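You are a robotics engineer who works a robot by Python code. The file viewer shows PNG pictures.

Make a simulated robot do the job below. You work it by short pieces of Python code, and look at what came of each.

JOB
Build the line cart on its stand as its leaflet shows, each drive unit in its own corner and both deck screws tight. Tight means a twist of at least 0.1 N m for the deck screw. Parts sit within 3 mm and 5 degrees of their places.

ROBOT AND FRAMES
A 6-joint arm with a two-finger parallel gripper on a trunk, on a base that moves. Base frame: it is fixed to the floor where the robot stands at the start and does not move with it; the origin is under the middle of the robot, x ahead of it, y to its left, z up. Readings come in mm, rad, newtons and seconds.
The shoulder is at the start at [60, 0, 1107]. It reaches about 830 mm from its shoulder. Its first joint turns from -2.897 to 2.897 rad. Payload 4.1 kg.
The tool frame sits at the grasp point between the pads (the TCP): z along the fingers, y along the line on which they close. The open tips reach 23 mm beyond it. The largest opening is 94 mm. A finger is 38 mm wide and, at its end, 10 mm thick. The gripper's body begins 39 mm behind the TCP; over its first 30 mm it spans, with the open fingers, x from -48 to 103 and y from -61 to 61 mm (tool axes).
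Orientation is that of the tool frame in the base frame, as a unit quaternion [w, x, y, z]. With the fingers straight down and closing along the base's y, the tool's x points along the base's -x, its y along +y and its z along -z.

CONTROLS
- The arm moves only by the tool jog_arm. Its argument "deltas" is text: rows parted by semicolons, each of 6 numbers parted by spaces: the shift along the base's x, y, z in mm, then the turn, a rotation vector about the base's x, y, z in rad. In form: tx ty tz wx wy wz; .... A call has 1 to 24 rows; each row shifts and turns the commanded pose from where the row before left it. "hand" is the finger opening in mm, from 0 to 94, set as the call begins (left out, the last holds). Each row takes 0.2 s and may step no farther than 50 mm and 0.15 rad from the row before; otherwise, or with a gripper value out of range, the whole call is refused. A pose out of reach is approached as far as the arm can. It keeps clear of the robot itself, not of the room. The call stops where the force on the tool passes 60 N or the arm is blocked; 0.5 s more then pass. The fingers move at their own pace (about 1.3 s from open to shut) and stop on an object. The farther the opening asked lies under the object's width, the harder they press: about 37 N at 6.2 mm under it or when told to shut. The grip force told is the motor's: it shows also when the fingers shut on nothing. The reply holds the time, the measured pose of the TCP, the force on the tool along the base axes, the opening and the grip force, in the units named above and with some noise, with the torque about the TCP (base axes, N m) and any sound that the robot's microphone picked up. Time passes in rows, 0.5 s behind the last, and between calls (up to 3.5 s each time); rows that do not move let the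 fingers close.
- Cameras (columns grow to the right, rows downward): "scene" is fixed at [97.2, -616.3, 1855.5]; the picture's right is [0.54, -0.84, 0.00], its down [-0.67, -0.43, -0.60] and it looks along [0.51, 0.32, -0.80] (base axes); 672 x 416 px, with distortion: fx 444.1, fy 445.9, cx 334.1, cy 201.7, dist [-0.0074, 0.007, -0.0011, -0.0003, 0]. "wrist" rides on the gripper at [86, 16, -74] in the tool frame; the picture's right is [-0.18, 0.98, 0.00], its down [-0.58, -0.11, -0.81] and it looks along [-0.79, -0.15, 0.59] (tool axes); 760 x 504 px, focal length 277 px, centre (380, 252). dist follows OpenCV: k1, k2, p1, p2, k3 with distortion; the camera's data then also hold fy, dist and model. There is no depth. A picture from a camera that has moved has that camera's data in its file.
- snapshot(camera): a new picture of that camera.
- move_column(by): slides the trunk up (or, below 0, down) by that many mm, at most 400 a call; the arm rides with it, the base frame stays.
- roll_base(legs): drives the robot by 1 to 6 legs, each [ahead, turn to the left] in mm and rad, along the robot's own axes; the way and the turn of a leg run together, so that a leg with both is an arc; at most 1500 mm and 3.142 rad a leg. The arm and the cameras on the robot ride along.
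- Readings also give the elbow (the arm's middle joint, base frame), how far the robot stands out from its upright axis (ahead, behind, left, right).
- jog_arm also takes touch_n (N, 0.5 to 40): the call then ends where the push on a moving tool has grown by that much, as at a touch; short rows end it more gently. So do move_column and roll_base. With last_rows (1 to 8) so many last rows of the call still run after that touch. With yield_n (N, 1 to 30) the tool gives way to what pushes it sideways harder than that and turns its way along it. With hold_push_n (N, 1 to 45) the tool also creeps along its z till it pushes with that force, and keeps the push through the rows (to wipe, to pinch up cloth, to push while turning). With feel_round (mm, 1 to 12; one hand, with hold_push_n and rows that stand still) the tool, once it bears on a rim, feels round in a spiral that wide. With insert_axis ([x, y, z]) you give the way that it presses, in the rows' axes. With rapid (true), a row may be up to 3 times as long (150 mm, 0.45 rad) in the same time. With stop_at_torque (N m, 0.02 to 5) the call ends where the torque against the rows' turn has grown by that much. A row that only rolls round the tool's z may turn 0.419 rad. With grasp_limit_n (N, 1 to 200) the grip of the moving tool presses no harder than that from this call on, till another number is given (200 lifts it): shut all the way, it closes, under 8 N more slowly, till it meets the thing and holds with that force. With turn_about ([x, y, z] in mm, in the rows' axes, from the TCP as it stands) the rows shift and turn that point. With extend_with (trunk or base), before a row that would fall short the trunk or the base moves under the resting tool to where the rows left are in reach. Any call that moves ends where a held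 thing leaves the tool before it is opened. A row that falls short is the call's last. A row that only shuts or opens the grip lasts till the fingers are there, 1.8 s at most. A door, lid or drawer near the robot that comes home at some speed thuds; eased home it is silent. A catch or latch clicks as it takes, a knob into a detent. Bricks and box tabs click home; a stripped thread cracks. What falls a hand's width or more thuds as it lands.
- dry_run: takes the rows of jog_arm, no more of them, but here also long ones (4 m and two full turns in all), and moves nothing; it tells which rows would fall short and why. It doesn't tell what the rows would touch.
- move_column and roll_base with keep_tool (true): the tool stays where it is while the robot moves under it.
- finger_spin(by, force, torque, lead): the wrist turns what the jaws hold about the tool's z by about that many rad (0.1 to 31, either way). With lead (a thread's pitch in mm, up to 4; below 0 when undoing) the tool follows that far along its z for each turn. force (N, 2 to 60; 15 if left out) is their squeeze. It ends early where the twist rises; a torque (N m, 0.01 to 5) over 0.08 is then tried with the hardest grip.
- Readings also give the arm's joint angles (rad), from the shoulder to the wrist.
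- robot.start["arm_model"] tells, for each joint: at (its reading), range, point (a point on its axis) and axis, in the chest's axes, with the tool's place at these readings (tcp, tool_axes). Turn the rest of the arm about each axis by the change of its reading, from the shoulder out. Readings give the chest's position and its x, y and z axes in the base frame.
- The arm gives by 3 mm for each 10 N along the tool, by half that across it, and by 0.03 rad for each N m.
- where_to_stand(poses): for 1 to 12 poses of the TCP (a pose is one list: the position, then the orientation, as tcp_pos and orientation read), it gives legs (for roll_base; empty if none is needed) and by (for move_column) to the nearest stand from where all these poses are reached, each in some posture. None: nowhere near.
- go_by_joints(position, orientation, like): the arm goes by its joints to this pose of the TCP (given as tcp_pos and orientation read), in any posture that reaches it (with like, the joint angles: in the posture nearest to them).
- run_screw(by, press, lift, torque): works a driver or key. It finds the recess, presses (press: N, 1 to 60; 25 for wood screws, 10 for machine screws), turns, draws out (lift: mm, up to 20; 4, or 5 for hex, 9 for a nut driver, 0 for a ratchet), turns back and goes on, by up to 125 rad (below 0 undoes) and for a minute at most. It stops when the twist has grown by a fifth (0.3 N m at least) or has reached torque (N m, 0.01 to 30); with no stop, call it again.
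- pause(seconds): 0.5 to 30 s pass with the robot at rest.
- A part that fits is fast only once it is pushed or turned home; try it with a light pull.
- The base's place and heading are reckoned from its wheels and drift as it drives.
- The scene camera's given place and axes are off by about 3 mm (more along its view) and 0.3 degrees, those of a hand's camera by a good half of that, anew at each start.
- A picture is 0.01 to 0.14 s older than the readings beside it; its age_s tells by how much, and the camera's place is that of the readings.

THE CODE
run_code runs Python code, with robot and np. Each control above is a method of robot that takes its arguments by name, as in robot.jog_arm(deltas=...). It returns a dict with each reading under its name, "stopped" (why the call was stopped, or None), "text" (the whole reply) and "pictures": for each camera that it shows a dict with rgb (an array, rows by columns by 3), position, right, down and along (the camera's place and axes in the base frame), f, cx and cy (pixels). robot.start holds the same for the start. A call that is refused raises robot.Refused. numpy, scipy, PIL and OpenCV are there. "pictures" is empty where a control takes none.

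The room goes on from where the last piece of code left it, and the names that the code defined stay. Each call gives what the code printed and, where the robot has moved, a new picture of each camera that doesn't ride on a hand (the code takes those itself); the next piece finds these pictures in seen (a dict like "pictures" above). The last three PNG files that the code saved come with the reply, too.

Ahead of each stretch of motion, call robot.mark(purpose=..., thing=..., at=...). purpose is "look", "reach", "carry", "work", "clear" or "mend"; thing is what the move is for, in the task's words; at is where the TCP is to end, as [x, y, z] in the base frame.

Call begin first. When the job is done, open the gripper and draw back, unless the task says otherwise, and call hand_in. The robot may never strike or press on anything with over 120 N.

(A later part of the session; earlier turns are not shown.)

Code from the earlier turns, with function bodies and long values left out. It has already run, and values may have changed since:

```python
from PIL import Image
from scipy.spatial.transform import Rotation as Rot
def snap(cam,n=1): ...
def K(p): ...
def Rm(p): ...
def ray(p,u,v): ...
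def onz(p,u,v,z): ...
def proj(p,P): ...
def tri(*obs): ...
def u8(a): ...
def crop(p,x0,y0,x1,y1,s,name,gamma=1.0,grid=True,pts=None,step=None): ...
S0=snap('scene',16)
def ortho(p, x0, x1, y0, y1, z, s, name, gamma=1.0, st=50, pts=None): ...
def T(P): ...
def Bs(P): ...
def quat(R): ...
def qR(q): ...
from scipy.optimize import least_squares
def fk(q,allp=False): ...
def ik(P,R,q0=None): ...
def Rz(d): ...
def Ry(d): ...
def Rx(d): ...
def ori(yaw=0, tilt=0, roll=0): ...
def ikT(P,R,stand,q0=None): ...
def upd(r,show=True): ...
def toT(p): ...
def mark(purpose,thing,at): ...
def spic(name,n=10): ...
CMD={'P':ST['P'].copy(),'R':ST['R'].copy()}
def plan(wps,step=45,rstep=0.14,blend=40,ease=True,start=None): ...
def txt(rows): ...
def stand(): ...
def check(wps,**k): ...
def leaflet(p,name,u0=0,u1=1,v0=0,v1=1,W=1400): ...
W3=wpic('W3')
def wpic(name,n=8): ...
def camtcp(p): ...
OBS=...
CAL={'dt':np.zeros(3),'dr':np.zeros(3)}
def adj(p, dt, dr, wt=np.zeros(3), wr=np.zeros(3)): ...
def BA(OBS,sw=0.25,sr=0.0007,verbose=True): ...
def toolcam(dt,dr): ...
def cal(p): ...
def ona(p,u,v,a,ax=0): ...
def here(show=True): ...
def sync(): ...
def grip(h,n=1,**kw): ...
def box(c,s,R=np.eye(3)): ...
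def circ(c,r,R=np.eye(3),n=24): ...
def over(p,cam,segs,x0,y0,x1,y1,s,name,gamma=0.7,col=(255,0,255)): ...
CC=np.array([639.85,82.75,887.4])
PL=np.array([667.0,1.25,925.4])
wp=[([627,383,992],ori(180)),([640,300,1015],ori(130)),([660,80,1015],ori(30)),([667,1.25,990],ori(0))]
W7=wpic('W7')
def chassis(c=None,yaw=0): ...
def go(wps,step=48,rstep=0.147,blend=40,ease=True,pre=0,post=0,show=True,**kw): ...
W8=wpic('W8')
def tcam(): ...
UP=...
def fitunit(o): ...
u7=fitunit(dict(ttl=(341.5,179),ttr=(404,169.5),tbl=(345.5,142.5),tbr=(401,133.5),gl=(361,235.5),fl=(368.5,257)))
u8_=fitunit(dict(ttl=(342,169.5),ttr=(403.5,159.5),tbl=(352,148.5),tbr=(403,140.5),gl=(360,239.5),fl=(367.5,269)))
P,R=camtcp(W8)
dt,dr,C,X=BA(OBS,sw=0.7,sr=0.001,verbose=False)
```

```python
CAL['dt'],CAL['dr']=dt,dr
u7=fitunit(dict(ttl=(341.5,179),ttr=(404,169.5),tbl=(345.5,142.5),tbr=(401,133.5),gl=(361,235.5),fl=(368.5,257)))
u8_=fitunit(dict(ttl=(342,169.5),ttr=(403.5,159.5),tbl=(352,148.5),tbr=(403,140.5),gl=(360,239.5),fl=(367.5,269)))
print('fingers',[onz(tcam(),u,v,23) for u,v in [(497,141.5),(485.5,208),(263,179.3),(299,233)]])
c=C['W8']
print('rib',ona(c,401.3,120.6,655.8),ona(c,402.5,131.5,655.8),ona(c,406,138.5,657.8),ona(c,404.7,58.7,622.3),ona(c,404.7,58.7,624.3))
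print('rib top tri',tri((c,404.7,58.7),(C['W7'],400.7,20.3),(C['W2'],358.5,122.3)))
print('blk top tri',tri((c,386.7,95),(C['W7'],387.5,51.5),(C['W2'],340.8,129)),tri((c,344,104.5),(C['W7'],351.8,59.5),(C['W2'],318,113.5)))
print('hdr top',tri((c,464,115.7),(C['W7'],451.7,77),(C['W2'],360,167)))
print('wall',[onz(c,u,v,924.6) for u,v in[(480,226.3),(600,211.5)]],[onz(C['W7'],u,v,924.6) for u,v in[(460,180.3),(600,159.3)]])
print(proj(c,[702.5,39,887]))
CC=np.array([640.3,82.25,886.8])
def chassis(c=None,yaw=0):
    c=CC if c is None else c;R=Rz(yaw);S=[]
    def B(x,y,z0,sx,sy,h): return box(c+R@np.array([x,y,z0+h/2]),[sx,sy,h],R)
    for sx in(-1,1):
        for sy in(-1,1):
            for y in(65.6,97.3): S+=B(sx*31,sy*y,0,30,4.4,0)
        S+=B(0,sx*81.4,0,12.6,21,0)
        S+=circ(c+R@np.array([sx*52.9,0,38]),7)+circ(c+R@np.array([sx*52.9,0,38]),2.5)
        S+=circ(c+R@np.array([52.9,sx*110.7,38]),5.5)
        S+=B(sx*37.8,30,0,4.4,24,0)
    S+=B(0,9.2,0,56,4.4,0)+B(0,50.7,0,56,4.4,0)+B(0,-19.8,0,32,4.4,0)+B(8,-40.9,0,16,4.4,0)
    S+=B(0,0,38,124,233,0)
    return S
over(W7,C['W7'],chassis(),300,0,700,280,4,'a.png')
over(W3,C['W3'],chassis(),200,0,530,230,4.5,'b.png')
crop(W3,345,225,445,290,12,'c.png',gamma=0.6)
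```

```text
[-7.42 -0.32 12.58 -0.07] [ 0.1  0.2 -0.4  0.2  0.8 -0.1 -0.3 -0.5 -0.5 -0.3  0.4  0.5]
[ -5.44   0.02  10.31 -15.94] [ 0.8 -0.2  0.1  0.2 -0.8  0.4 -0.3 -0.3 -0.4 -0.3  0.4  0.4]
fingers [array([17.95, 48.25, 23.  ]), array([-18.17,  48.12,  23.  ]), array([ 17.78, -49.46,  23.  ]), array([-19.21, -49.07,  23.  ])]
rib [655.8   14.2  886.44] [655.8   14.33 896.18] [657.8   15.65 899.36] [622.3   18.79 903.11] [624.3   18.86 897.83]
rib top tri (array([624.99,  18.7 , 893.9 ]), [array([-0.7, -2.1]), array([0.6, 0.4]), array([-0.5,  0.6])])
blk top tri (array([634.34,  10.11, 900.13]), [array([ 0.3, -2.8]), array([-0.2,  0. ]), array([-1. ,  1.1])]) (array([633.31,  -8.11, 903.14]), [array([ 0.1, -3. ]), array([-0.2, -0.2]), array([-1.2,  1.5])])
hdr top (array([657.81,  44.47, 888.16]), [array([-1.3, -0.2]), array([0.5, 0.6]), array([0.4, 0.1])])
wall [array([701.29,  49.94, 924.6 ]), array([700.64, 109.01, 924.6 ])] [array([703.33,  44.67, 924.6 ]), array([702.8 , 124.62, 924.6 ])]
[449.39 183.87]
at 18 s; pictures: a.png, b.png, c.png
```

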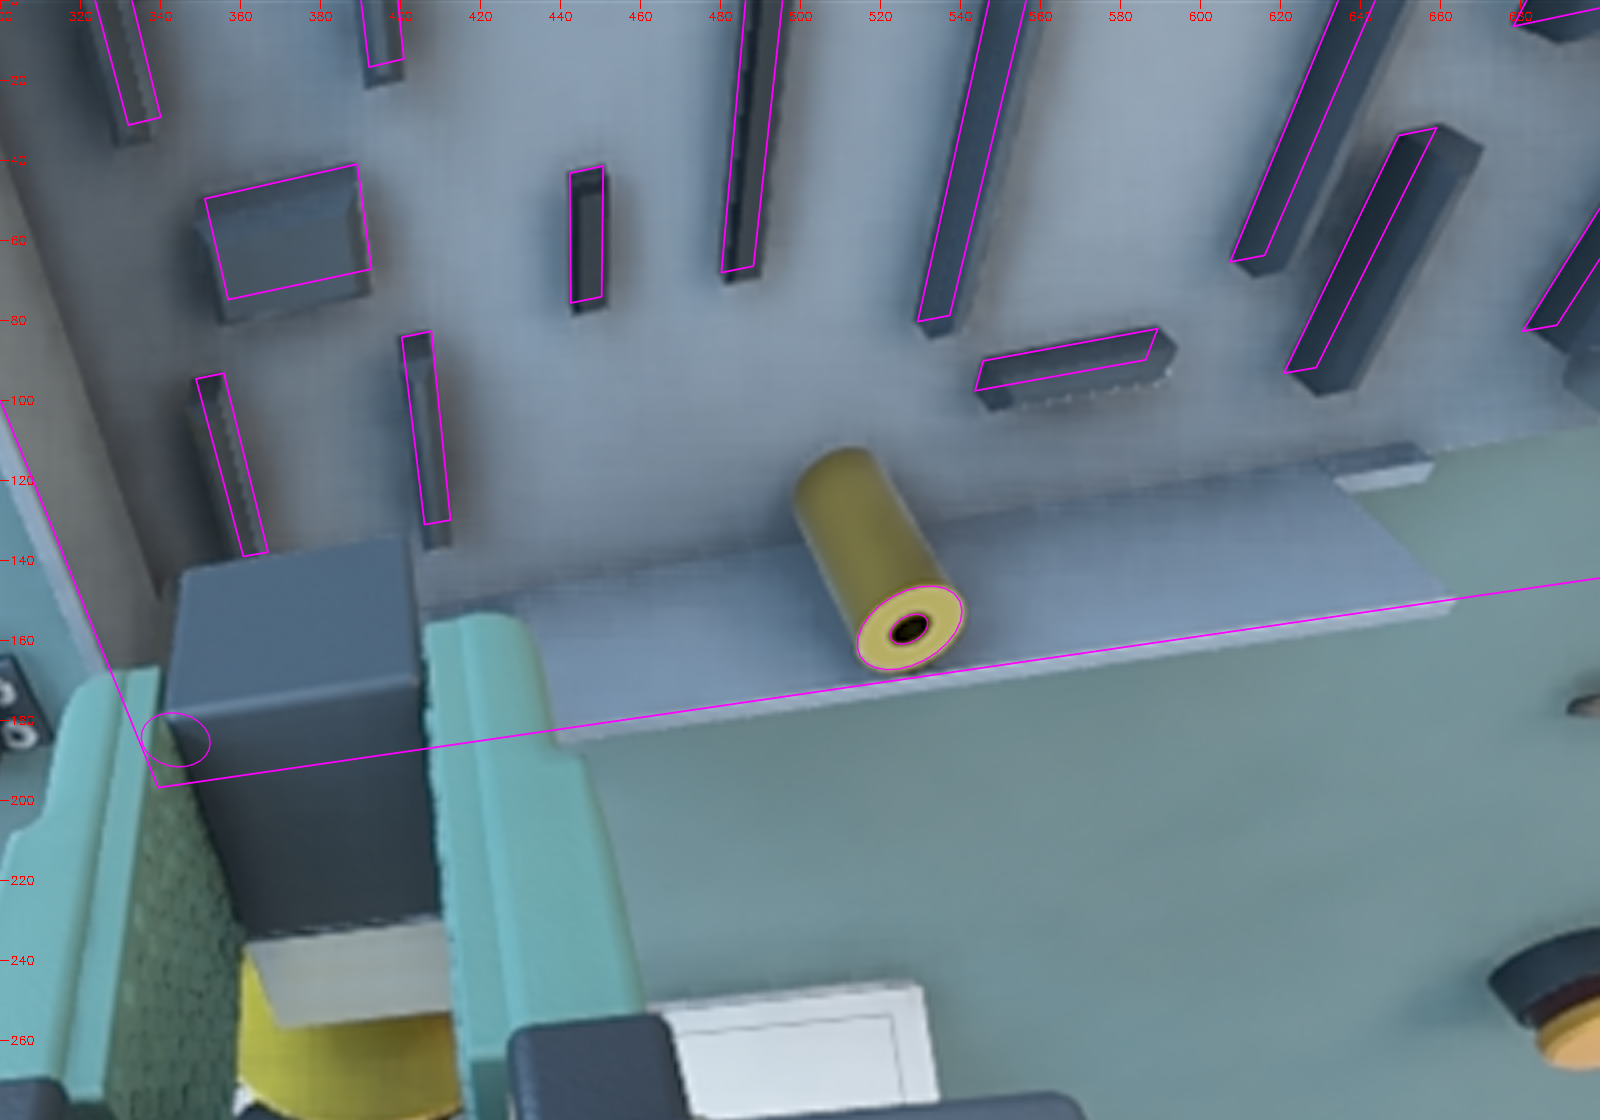

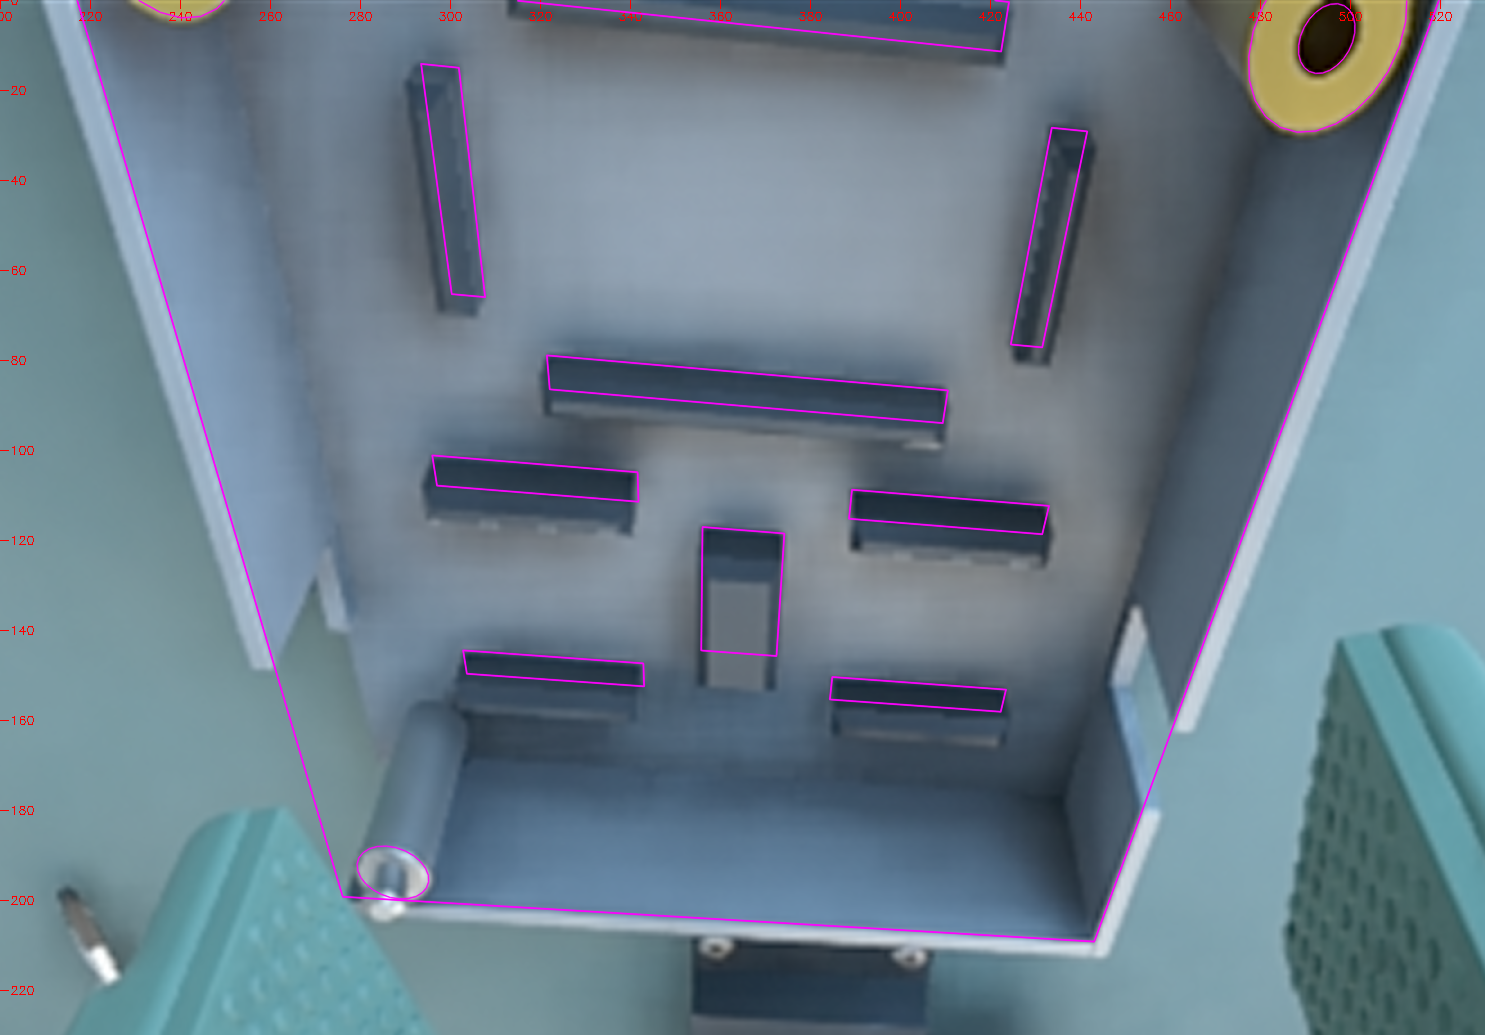

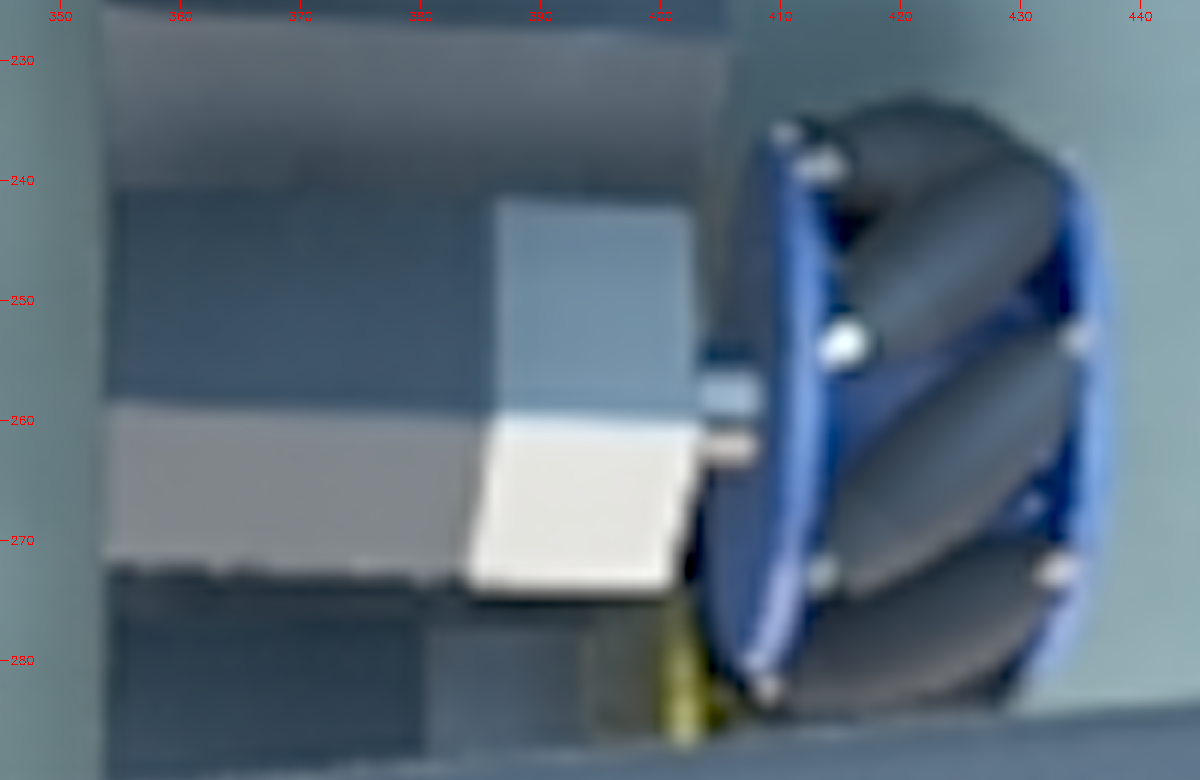

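```python
O2={k:{c:v for c,v in o.items() if c!='W8'} for k,o in OBS.items()}
dt,dr,C,X=BA(O2,sw=0.5,sr=0.001,verbose=False);OBS=O2
CAL['dt'],CAL['dr']=dt,dr
print({k:X[k] for k in ['postN','postF','blkL','blkR1','blkR2','h','e','d','fwL','pinL','pinR']})
CC=np.r_[(X['postN'][:2]+X['postF'][:2])/2,(X['postN'][2]+X['postF'][2])/2-38];print(CC)
def pnp(cam,pairs,c0,free_rot=True,show=True):
    def f(x):
        R=Rot.from_rotvec(np.radians(x[3:])).as_matrix()
        return np.concatenate([proj(cam,R@np.array(P,float)+c0+x[:3])-uv for P,uv in pairs]+[x[3:]*(0.01 if free_rot else np.array([20,20,0.5]))])
    s=least_squares(f,np.zeros(6),loss='soft_l1')
    if show: print('shift',s.x[:3],'rot deg',s.x[3:],'res',np.round(s.fun,1))
    return s.x
w7=C['W7']
pairs=[(X['postF']-CC,(548.2,208.2)),(X['blkR1']-CC,(341,86)),(X['blkR2']-CC,(389.3,76)),(X['h']-CC,(453.2,78)),(X['e']-CC,(401.3,120.6)),(X['d']-CC,(340.3,132)),(onz(w7,545.5,89.7,CC[2])-CC,(572.3,124.3)),(onz(w7,589.5,81.3,CC[2])-CC,(624.2,115.7)),([-16,-22,0],(511,23.3))]
pnp(cal(W8),pairs,CC)
S2=spic('S2')
o1=crop(S0,230,150,345,260,7,'a.png');o2=crop(S2,230,150,345,260,7,'a.png');Image.fromarray(np.hstack([o1,o2])).save('a.png')
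```

```text
dt [-0.2  -0.98 -0.18] dr [ 0.37 -1.28 -2.02] sd [0.54 0.68 1.76 1.28 1.57 2.09]
S0 [-0.37  0.33 -1.42  0.13 -2.41  0.9 ]
W1 [ 0.09  0.25  0.39  0.39 -0.68  0.42]
W2 [ 0.61 -0.05 -0.18  0.13 -0.22 -0.48]
W3 [-0.5  -0.1  -0.19 -0.61  0.66 -0.15]
W4 [-0.5   0.55  0.02  0.24  0.04  0.23]
W5 [ 0.75 -0.41  0.37  0.16 -0.13  0.16]
W7 [-0.32 -0.2  -0.37 -0.48  0.35  0.04]
{'postN': array([587.53,  82.24, 924.86]), 'postF': array([692.59,  81.91, 925.77]), 'blkL': array([634.3 , 152.97, 887.18]), 'blkR1': array([633.33, -10.21, 887.96]), 'blkR2': array([634.18,  11.08, 886.19]), 'h': array([639.86,  38.87, 887.97]), 'e': array([655.26,  13.93, 888.68]), 'd': array([654.97, -17.81, 889.69]), 'fwL': array([702.78, 157.44, 924.76]), 'pinL': array([693.17, 193.14, 925.34]), 'pinR': array([693.46, -28.94, 924.33])}
[640.06  82.08 887.32]
shift [-1.38  0.53  1.59] rot deg [0.33 3.94 0.48] res [-0.4 -0.2  0.7 -0.3 -0.6 -0.3  0.   0.1  0.1  0.3 -0.   0.8 -0.4  0.2  0.4 -0.1  0.2 -0.3  0.   0.   0. ]
at 18 s; pictures: a.png
```

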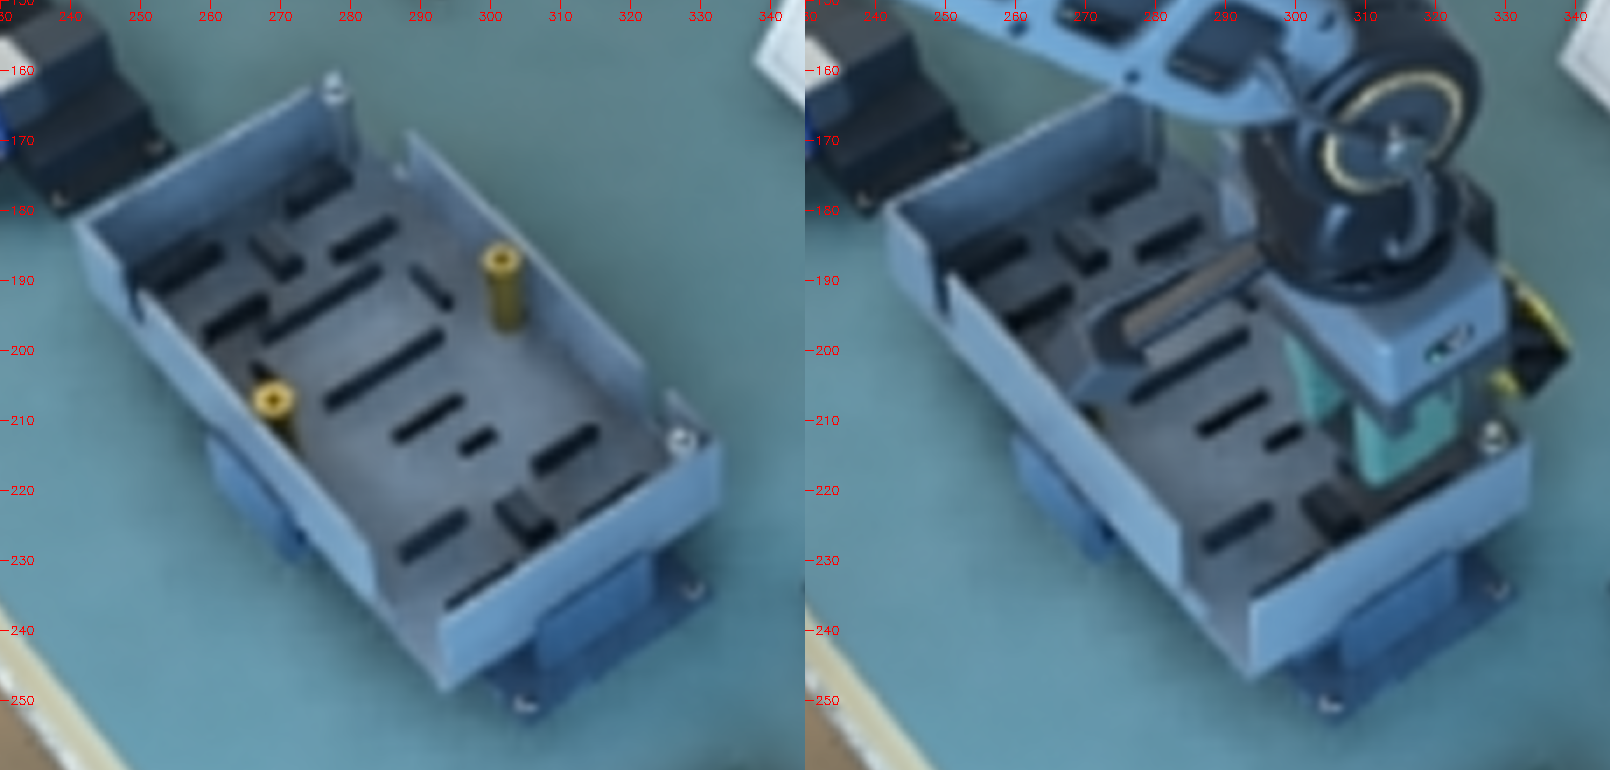

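```python
u8_=fitunit(dict(ttl=(342,169.5),ttr=(403.5,159.5),tbl=(352,148.5),tbr=(403,140.5),gl=(360,239.5),fl=(367.5,269)))
def tool_for(Pu,Ru,u):
    R=Ru@Ry(u[3]).T;return np.array(Pu,float)-R@np.array([u[0],0,u[2]]),R
Ph,Rh=tool_for([673.0,0.8,953],ori(0),u8_);print(Ph,Rh[:,2])
mark('mend','yellow drive unit',Ph)
wp=[([666,1.5,955],ori(0)),(Ph,Rh)]
check(wp,step=6,rstep=0.07,blend=3)
go(wp,step=6,rstep=0.07,blend=3,post=1);here()
W9=wpic('W9')
over(W9,cal(W9),chassis(),260,60,700,300,3.6,'a.png')
crop(W9,320,110,600,290,5.5,'b.png',gamma=0.7)
```

```text
[ -5.45   0.01  10.21 -15.96] [ 0.8 -0.2  0.1  0.2 -0.8  0.4 -0.3 -0.3 -0.4 -0.3  0.3  0.3]
[670.57   0.8  964.32] [-0.28  0.   -0.96]
rows 8 maxerr 0.0 qmin [ 0.48  0.51  0.    1.68 -0.05  0.7  -0.18] qmax [ 0.5   0.64  0.    1.91 -0.    1.1  -0.13] qend [ 0.48  0.64  0.    1.68 -0.05  1.1  -0.13]
t 20.2 P [669.75   0.56 965.8 ] z [-0.27  0.   -0.96] yaw -0.1 F [-0.35 -0.22 -2.4 ] M [-0.01  0.05 -0.01] gap 25.8 gf 37.3 stop None
    joints allow a turn about the tool's z of : [3.142, -2.793]
   here [670.34   0.83 965.89] err [-0.23  0.03  1.57] rot [-2.25 -3.2  -1.04]
at 20 s; pictures: scene, a.png, b.png
```

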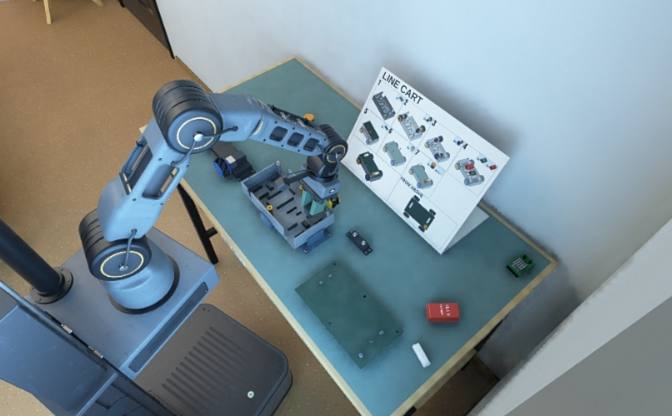

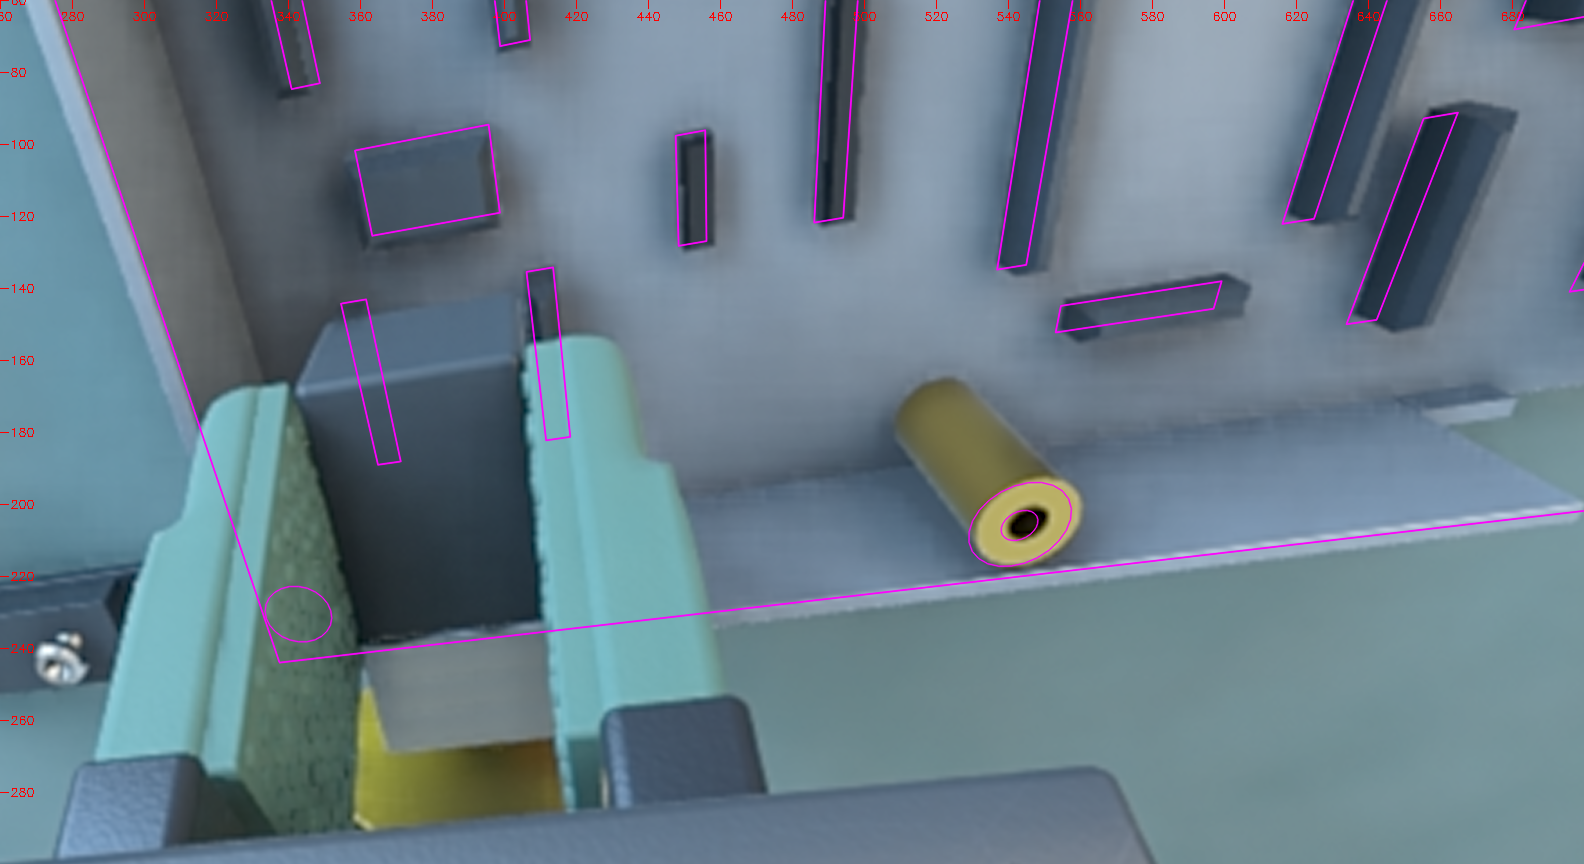

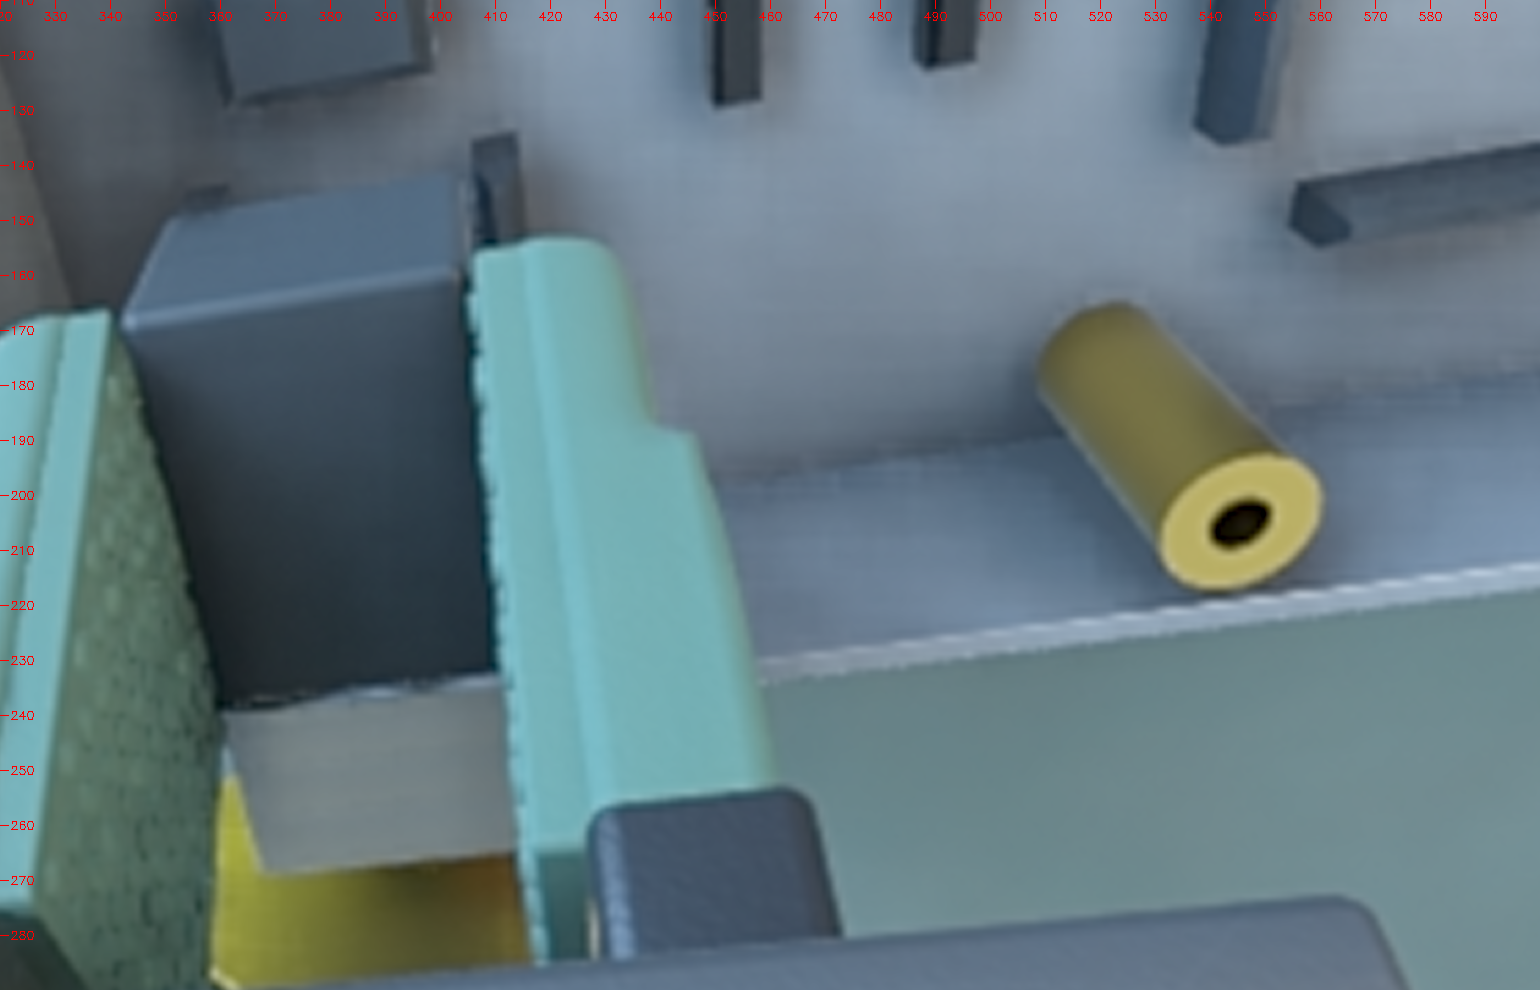

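```python
pairs=[([52.7,0,38],(545.4,205.2)),(onz(w7,399.6,83.5,CC[2])-CC,(405.7,135.3)),(onz(w7,545.5,89.7,CC[2])-CC,(555.5,143.3)),(onz(w7,589.5,81.3,CC[2])-CC,(600.5,135.8)),(onz(w7,442.3,42.7,CC[2])-CC,(447.3,96.8)),(onz(w7,389,40.6,CC[2])-CC,(395,94.7)),(onz(w7,663.8,150.2,CC[2]+38)-CC,(699.5,200.7))]
x=pnp(cal(W9),pairs,CC);x=pnp(cal(W9),pairs,CC,False)
P,R=camtcp(W9)
for n,v in dict(nose_bot=[-27,0,26],tail_bot=[27,0,26]).items(): print(n,P+R@(Ry(u8_[3])@np.array(v)+u8_[:3])-CC-x[:3])
print(onz(cal(W9),470,228.6,CC[2]+38+x[2])-CC-x[:3])
```

```text
shift [-0.93 -0.15  1.27] rot deg [-0.59  0.36  0.43] res [-0.  -0.1 -0.3  0.  -0.1  0.1  0.1 -0.2  0.3  0.2  0.  -0.1  0.   0.  -0.   0.   0. ]
shift [-0.74 -0.08  0.52] rot deg [-0.    0.    0.51] res [-0.8 -0.5 -0.1 -0.2 -0.2  0.1  0.2 -0.   0.2  0.3  0.2  0.   0.4  0.2 -0.1  0.   0.3]
nose_bot [ 60.57 -81.27  40.83]
tail_bot [  6.57 -81.21  40.66]
[ 62.43 -37.54  38.  ]
at 20 s; pictures: none, as the robot has not moved
```

```python
P0=CMD['P'].copy()
mark('carry','yellow drive unit',P0+[0.5,0,-41])
r=go([(P0+[0,0,-10],None),(P0+[0.6,0,-24],None),(P0+[0.6,0,-44],None)],step=5,ease=False,touch_n=7);here()
W10=wpic('W10')
over(W10,cal(W10),chassis(),260,60,700,300,3.6,'a.png')
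```

```text
t 22.5 P [670.83   1.12 931.5 ] z [-0.27 -0.   -0.96] yaw -0.08 F [ 0.06 -0.51  1.3 ] M [-0.03  0.01  0.05] gap 25.8 gf 36.7 stop stopped in row 9: the force on the tool changed by as much as was asked; the commanded pose now lies on the row's line, as far along as the tool got
    joints allow a turn about the tool's z of : [3.142, -2.793]
    stopped in row 9 : the force on the tool changed by as much as was asked; the commanded pose now lies on the row's line, as far along as the tool got
   here [670.72  -0.04 931.25] err [0. 0. 0.] rot [ 0.  0. -0.]
at 23 s; pictures: scene, a.png
```

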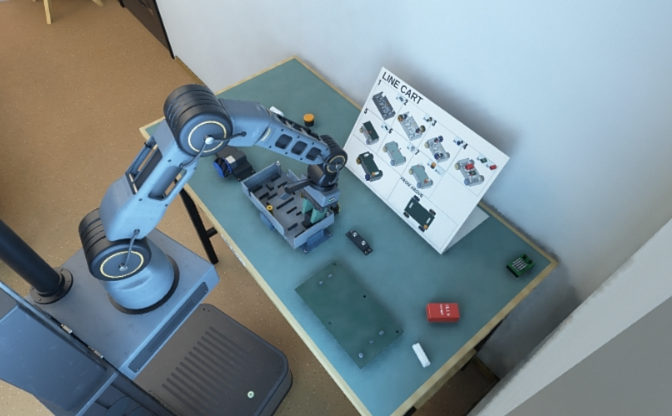

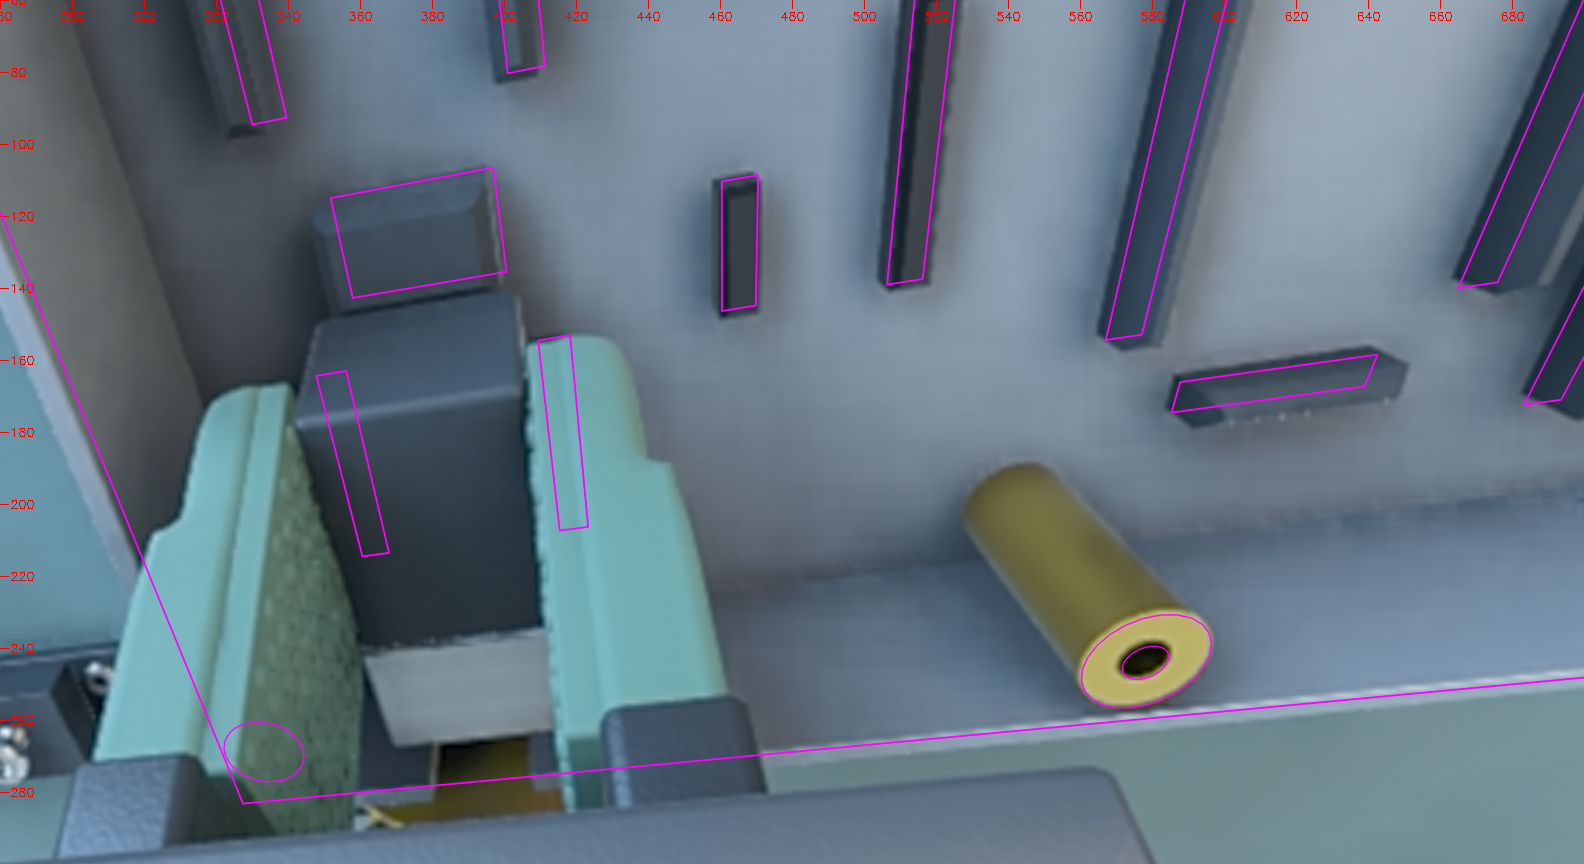

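```python
crop(W10,320,95,480,295,7,'b.png',gamma=0.6)
print(r['text'])
```

```text
t: 22.5
tcp_pos: [637.8, -207.9, 931.5]
orientation: [-0.135, 0.157, 0.978, 0.021]
contact_force: [-0.1, -0.5, 1.3]
moment: [-0.03, 0.02, 0.05]
finger_gap: 25.8
gripper_force: 36.7
joint angles: [0.478, 0.691, 0.0, 1.702, -0.054, 1.019, -0.126]
elbow: [454.0, -107.4, 1325.7]
joints allow a turn about the tool's z of: [3.142, -2.793]
trunk travel left (down, up): [-537.0, 53.0]
robot x, y, heading: [194.4, 3.8, 0.002]
stands out: [546.0, 255.0, 271.0, 275.0]
chest position: [194.1, -0.5, 1105.6]
chest axes: [[1.0, 0.0012, 0.0001], [-0.0012, 1.0, 0.0], [-0.0001, 0.0, 1.0]]
stopped in row 9: the force on the tool changed by as much as was asked; the commanded pose now lies on the row's line, as far along as the tool got
at 23 s; pictures: b.png
```

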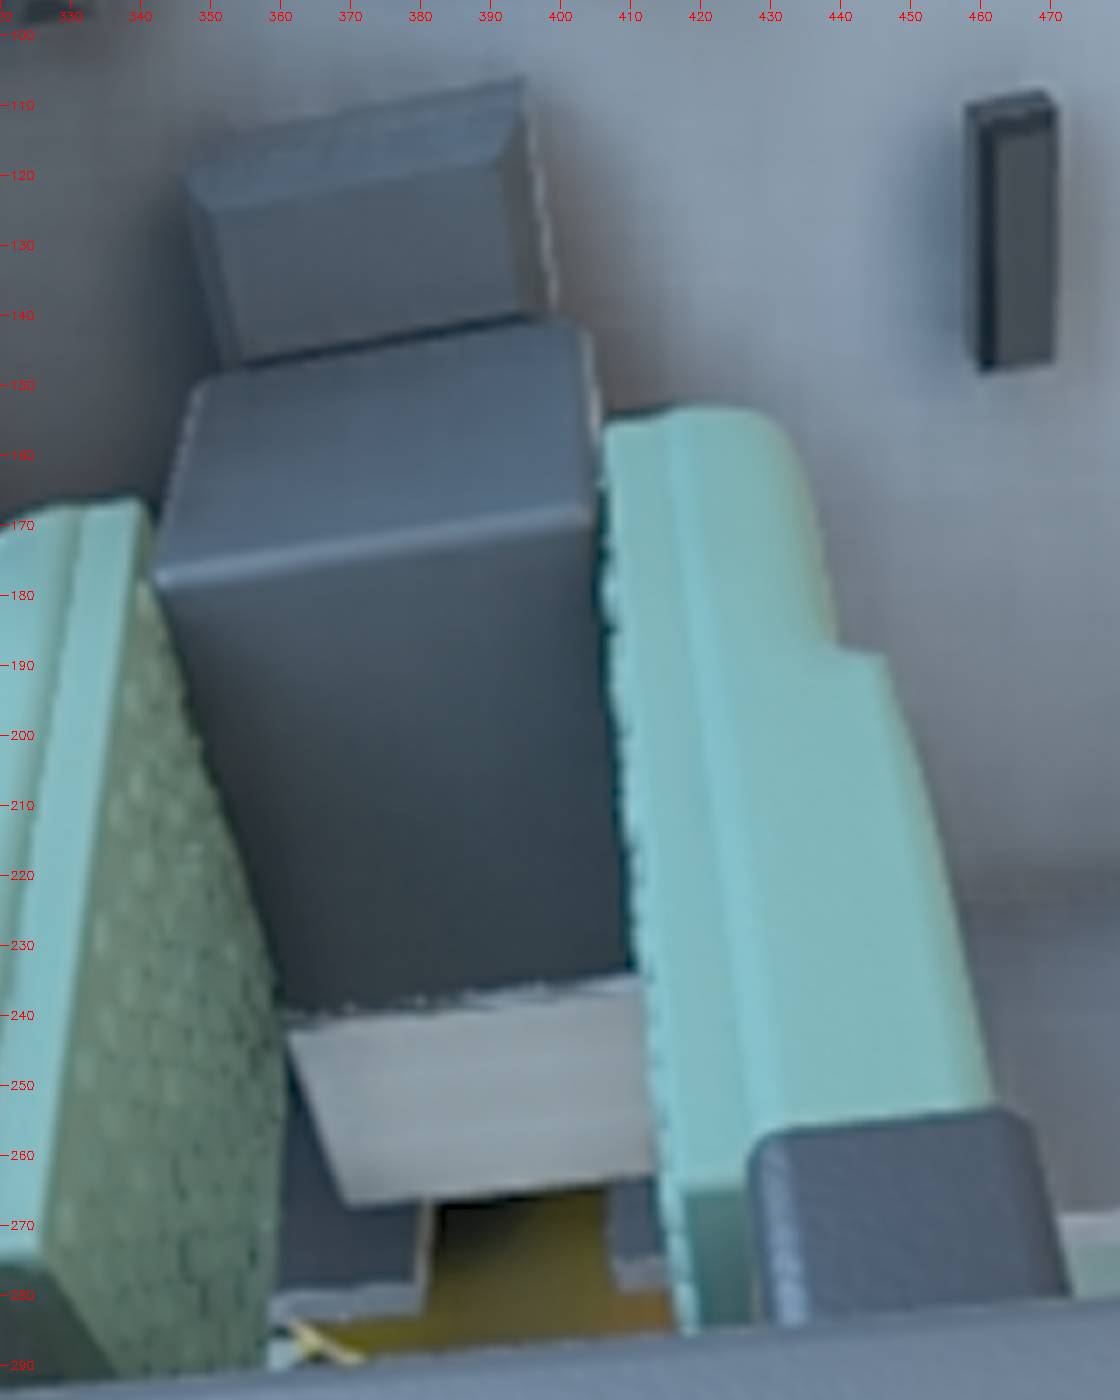

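```python
u10=fitunit(dict(ttl=(342,178),ttr=(404,168.5),tbl=(348.3,149.5),tbr=(403,140.7),gl=(361,242.5),fl=(369.5,267.5)))
pairs=[([52.7,0,38],(578,243.3)),(onz(w7,545.5,89.7,CC[2])-CC,(585.7,164)),(onz(w7,589.5,81.3,CC[2])-CC,(640.5,156)),(onz(w7,442.3,42.7,CC[2])-CC,(457.8,109.7)),(onz(w7,389,40.6,CC[2])-CC,(395,106))]
x=pnp(cal(W10),pairs,CC);x=pnp(cal(W10),pairs,CC,False)
P,R=camtcp(W10)
for n,v in dict(nose_bot=[-27,0,26],tail_bot=[27,0,26],nose_top=[-27,0,0]).items(): print(n,P+R@(Ry(u10[3])@np.array(v)+u10[:3])-CC-x[:3])
print('finger corners',[P+R@np.array([xx,0,23])-CC-x[:3] for xx in(19,-19)])
```

```text
[-7.07 -0.04  9.06 -8.55] [ 0.4  0.3  0.3  0.3  0.9 -0.2 -0.6 -0.4 -0.6 -0.6 -0.7  0.6]
shift [-0.87 -0.98  0.63] rot deg [-0.9   0.57  0.12] res [-0.1 -0.4  0.   0.4  0.  -0.1  0.8 -0.2 -0.7  0.2 -0.   0.   0. ]
shift [-0.7  -0.91 -0.12] rot deg [-0.  -0.   0.3] res [-1.2 -0.9  0.2  0.5  0.8  0.2  0.4 -0.1 -0.4  0.3 -0.1 -0.   0.2]
nose_bot [ 59.24 -81.38   4.25]
tail_bot [  5.67 -81.33  11.  ]
nose_top [ 62.49 -81.31  30.05]
finger corners [array([  6.84, -81.25,  27.06]), array([ 43.42, -81.29,  16.77])]
at 23 s; pictures: none, as the robot has not moved
```

```python
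c=CC+x[:3]
P1,R1=tool_for(c+[34.2,-81.3,26+11.5],ori(0.1),u10)
P2,R2=tool_for(c+[34.2,-81.3,26-4],ori(0.1),u10)
print(P1,P2)
mark('work','yellow drive unit',P2+[0,0,4])
r=go([(P1,R1),(P2,R2)],step=3,rstep=0.045,blend=0,ease=False,touch_n=12);here()
W11=wpic('W11')
crop(W11,320,70,620,300,5,'b.png',gamma=0.6)
```

```text
[667.92  -0.14 934.7 ] [667.92  -0.14 919.2 ]
t 24.9 P [667.89   1.11 922.7 ] z [-0.15 -0.   -0.99] yaw 0.26 F [-0.85  0.67  1.3 ] M [ 0.01 -0.01  0.04] gap 25.8 gf 36.9 stop stopped in row 8: the force on the tool changed by as much as was asked; the commanded pose now lies on the row's line, as far along as the tool got
    joints allow a turn about the tool's z of : [3.142, -2.793]
    stopped in row 8 : the force on the tool changed by as much as was asked; the commanded pose now lies on the row's line, as far along as the tool got
   here [669.97   1.73 924.  ] err [0. 0. 0.] rot [0. 0. 0.]
at 25 s; pictures: scene, b.png
```

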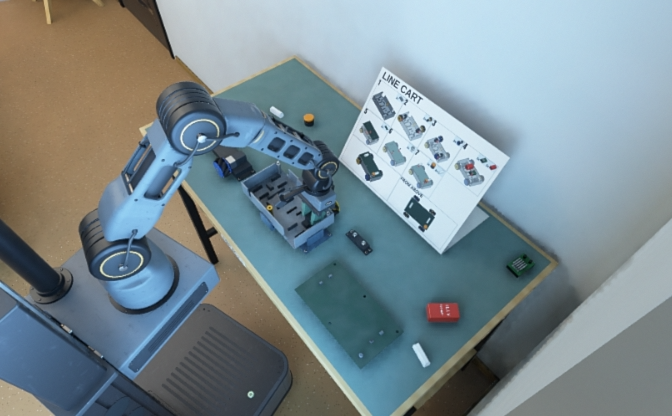

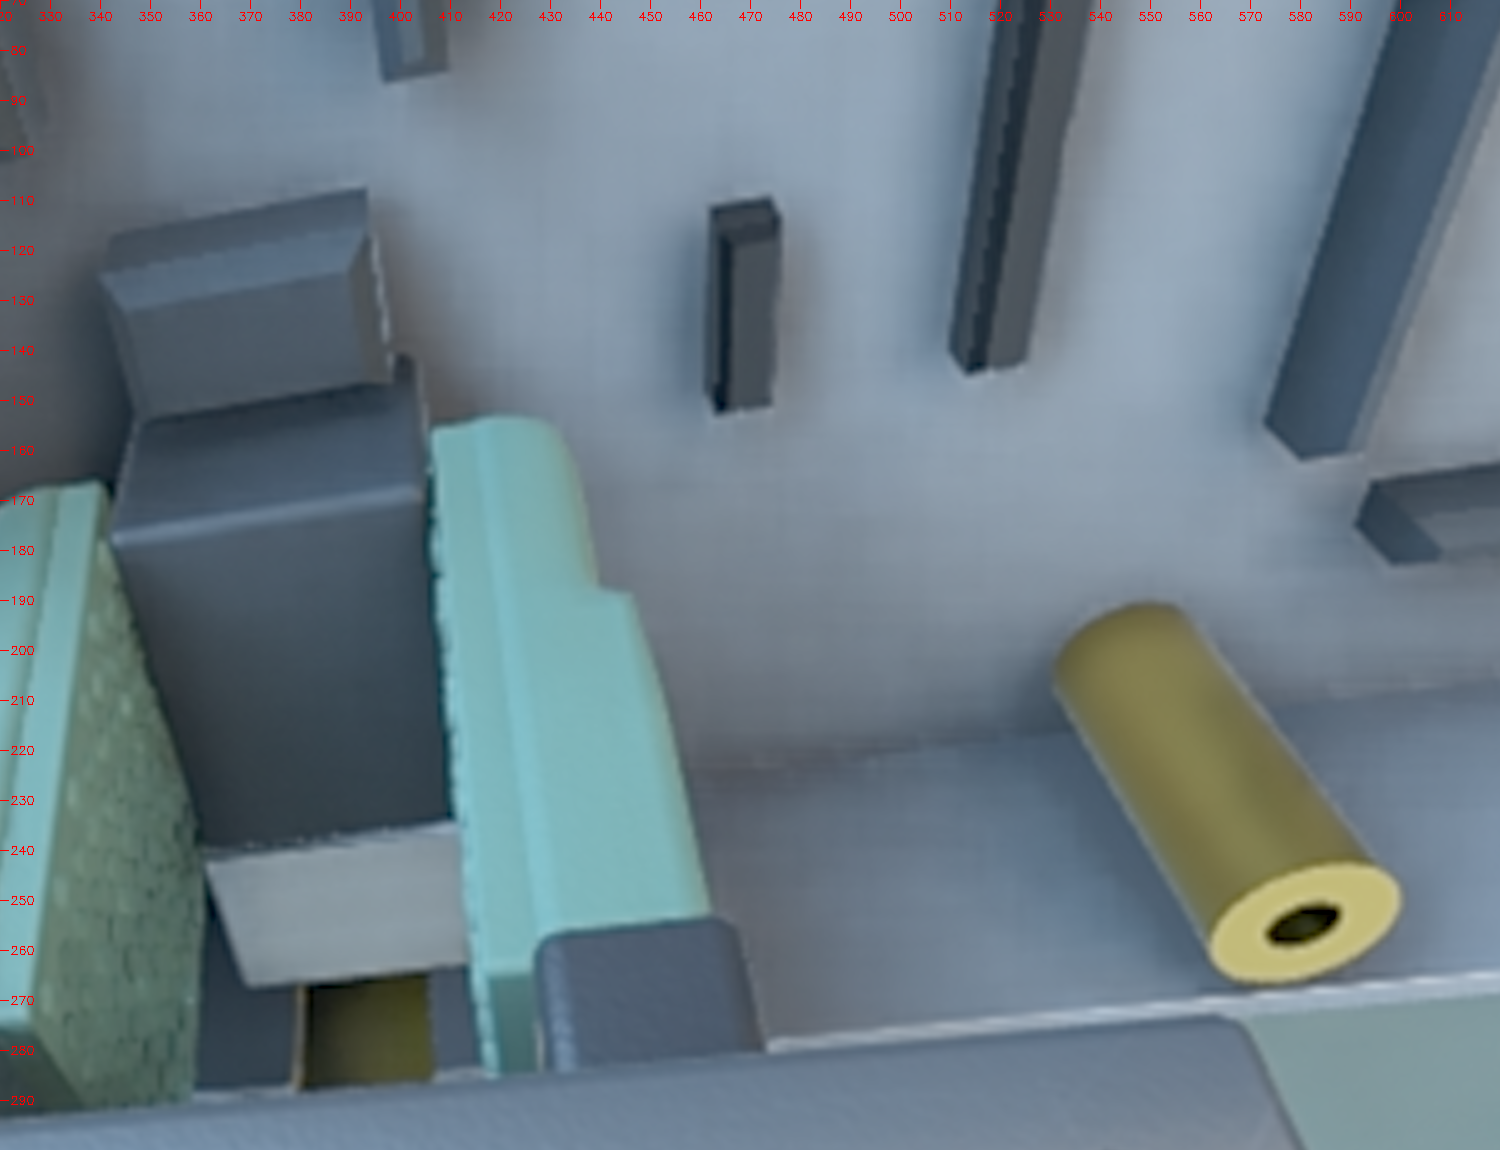

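```python
FP=dict(postF=np.array([52.7,0,38]),rF1=onz(w7,545.5,89.7,CC[2])-CC,rF2=onz(w7,589.5,81.3,CC[2])-CC,h=onz(w7,442.3,42.7,CC[2])-CC,bR2=onz(w7,389,40.6,CC[2])-CC,bR1=onz(w7,350,48.6,CC[2])-CC);print(FP)
pairs=[(FP['postF'],(580.4,254.8)),(FP['rF1'],(594,166)),(FP['h'],(461.7,111.3)),(FP['bR2'],(393.3,107.4)),(FP['bR1'],(342,117))]
x=pnp(cal(W11),pairs,CC,False)
P,R=camtcp(W11)
for n,v in dict(nose_bot=[-27,0,26],tail_bot=[27,0,26]).items(): print(n,P+R@(Ry(u10[3])@np.array(v)+u10[:3])-CC-x[:3])
def rel(d,**k): return go([(CMD['P']+np.array(d,float),None)],**k)
r=rel([0,0,-7],step=2.5,ease=False,post=2);here();print(r['text'])
W12=wpic('W12')
crop(W12,320,70,620,300,5,'b.png',gamma=0.6)
```

```text
{'postF': array([52.7,  0. , 38. ]), 'rF1': array([35.53, 17.77,  0.  ]), 'rF2': array([35.36, 41.88,  0.  ]), 'h': array([  0.02, -43.11,   0.  ]), 'bR2': array([ -6.19, -70.96,   0.  ]), 'bR1': array([ -6.57, -92.33,   0.  ])}
shift [0.45 0.34 0.9 ] rot deg [-0.    0.    0.49] res [-0.1 -0.5  0.3  0.6  0.2 -0.1 -0.7  0.6  0.2 -0.4 -0.   0.   0.2]
nose_bot [ 61.94 -80.56  -0.35]
tail_bot [  7.94 -80.82  -0.13]
t 26.0 P [667.98   1.14 922.6 ] z [-0.15  0.   -0.99] yaw 0.14 F [-2.4   0.26 18.  ] M [-0.03  0.25 -0.03] gap 25.8 gf 37.2 stop None
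    mean force : [-1.98, 1.17, 17.84]
    joints allow a turn about the tool's z of : [3.142, -2.793]
   here [668.36   0.9  923.06] err [-1.6  -0.82  6.06] rot [-0.84  2.01 -2.43]
t: 26.0
tcp_pos: [635.1, -207.0, 922.6]
orientation: [-0.075, 0.156, 0.985, 0.013]
contact_force: [-2.2, 1.0, 18.0]
mean force: [-1.98, 1.17, 17.84]
moment: [0.05, 0.25, -0.03]
finger_gap: 25.8
gripper_force: 37.2
joint angles: [0.487, 0.651, 0.0, 1.798, -0.035, 0.848, -0.145]
elbow: [447.9, -103.4, 1331.7]
joints allow a turn about the tool's z of: [3.142, -2.793]
trunk travel left (down, up): [-537.0, 53.0]
robot x, y, heading: [194.3, 3.8, 0.002]
stands out: [523.0, 255.0, 272.0, 268.0]
chest position: [193.1, 0.6, 1107.0]
chest axes: [[1.0, 0.0014, 0.001], [-0.0014, 1.0, -0.0005], [-0.001, 0.0005, 1.0]]
at 26 s; pictures: scene, b.png
```

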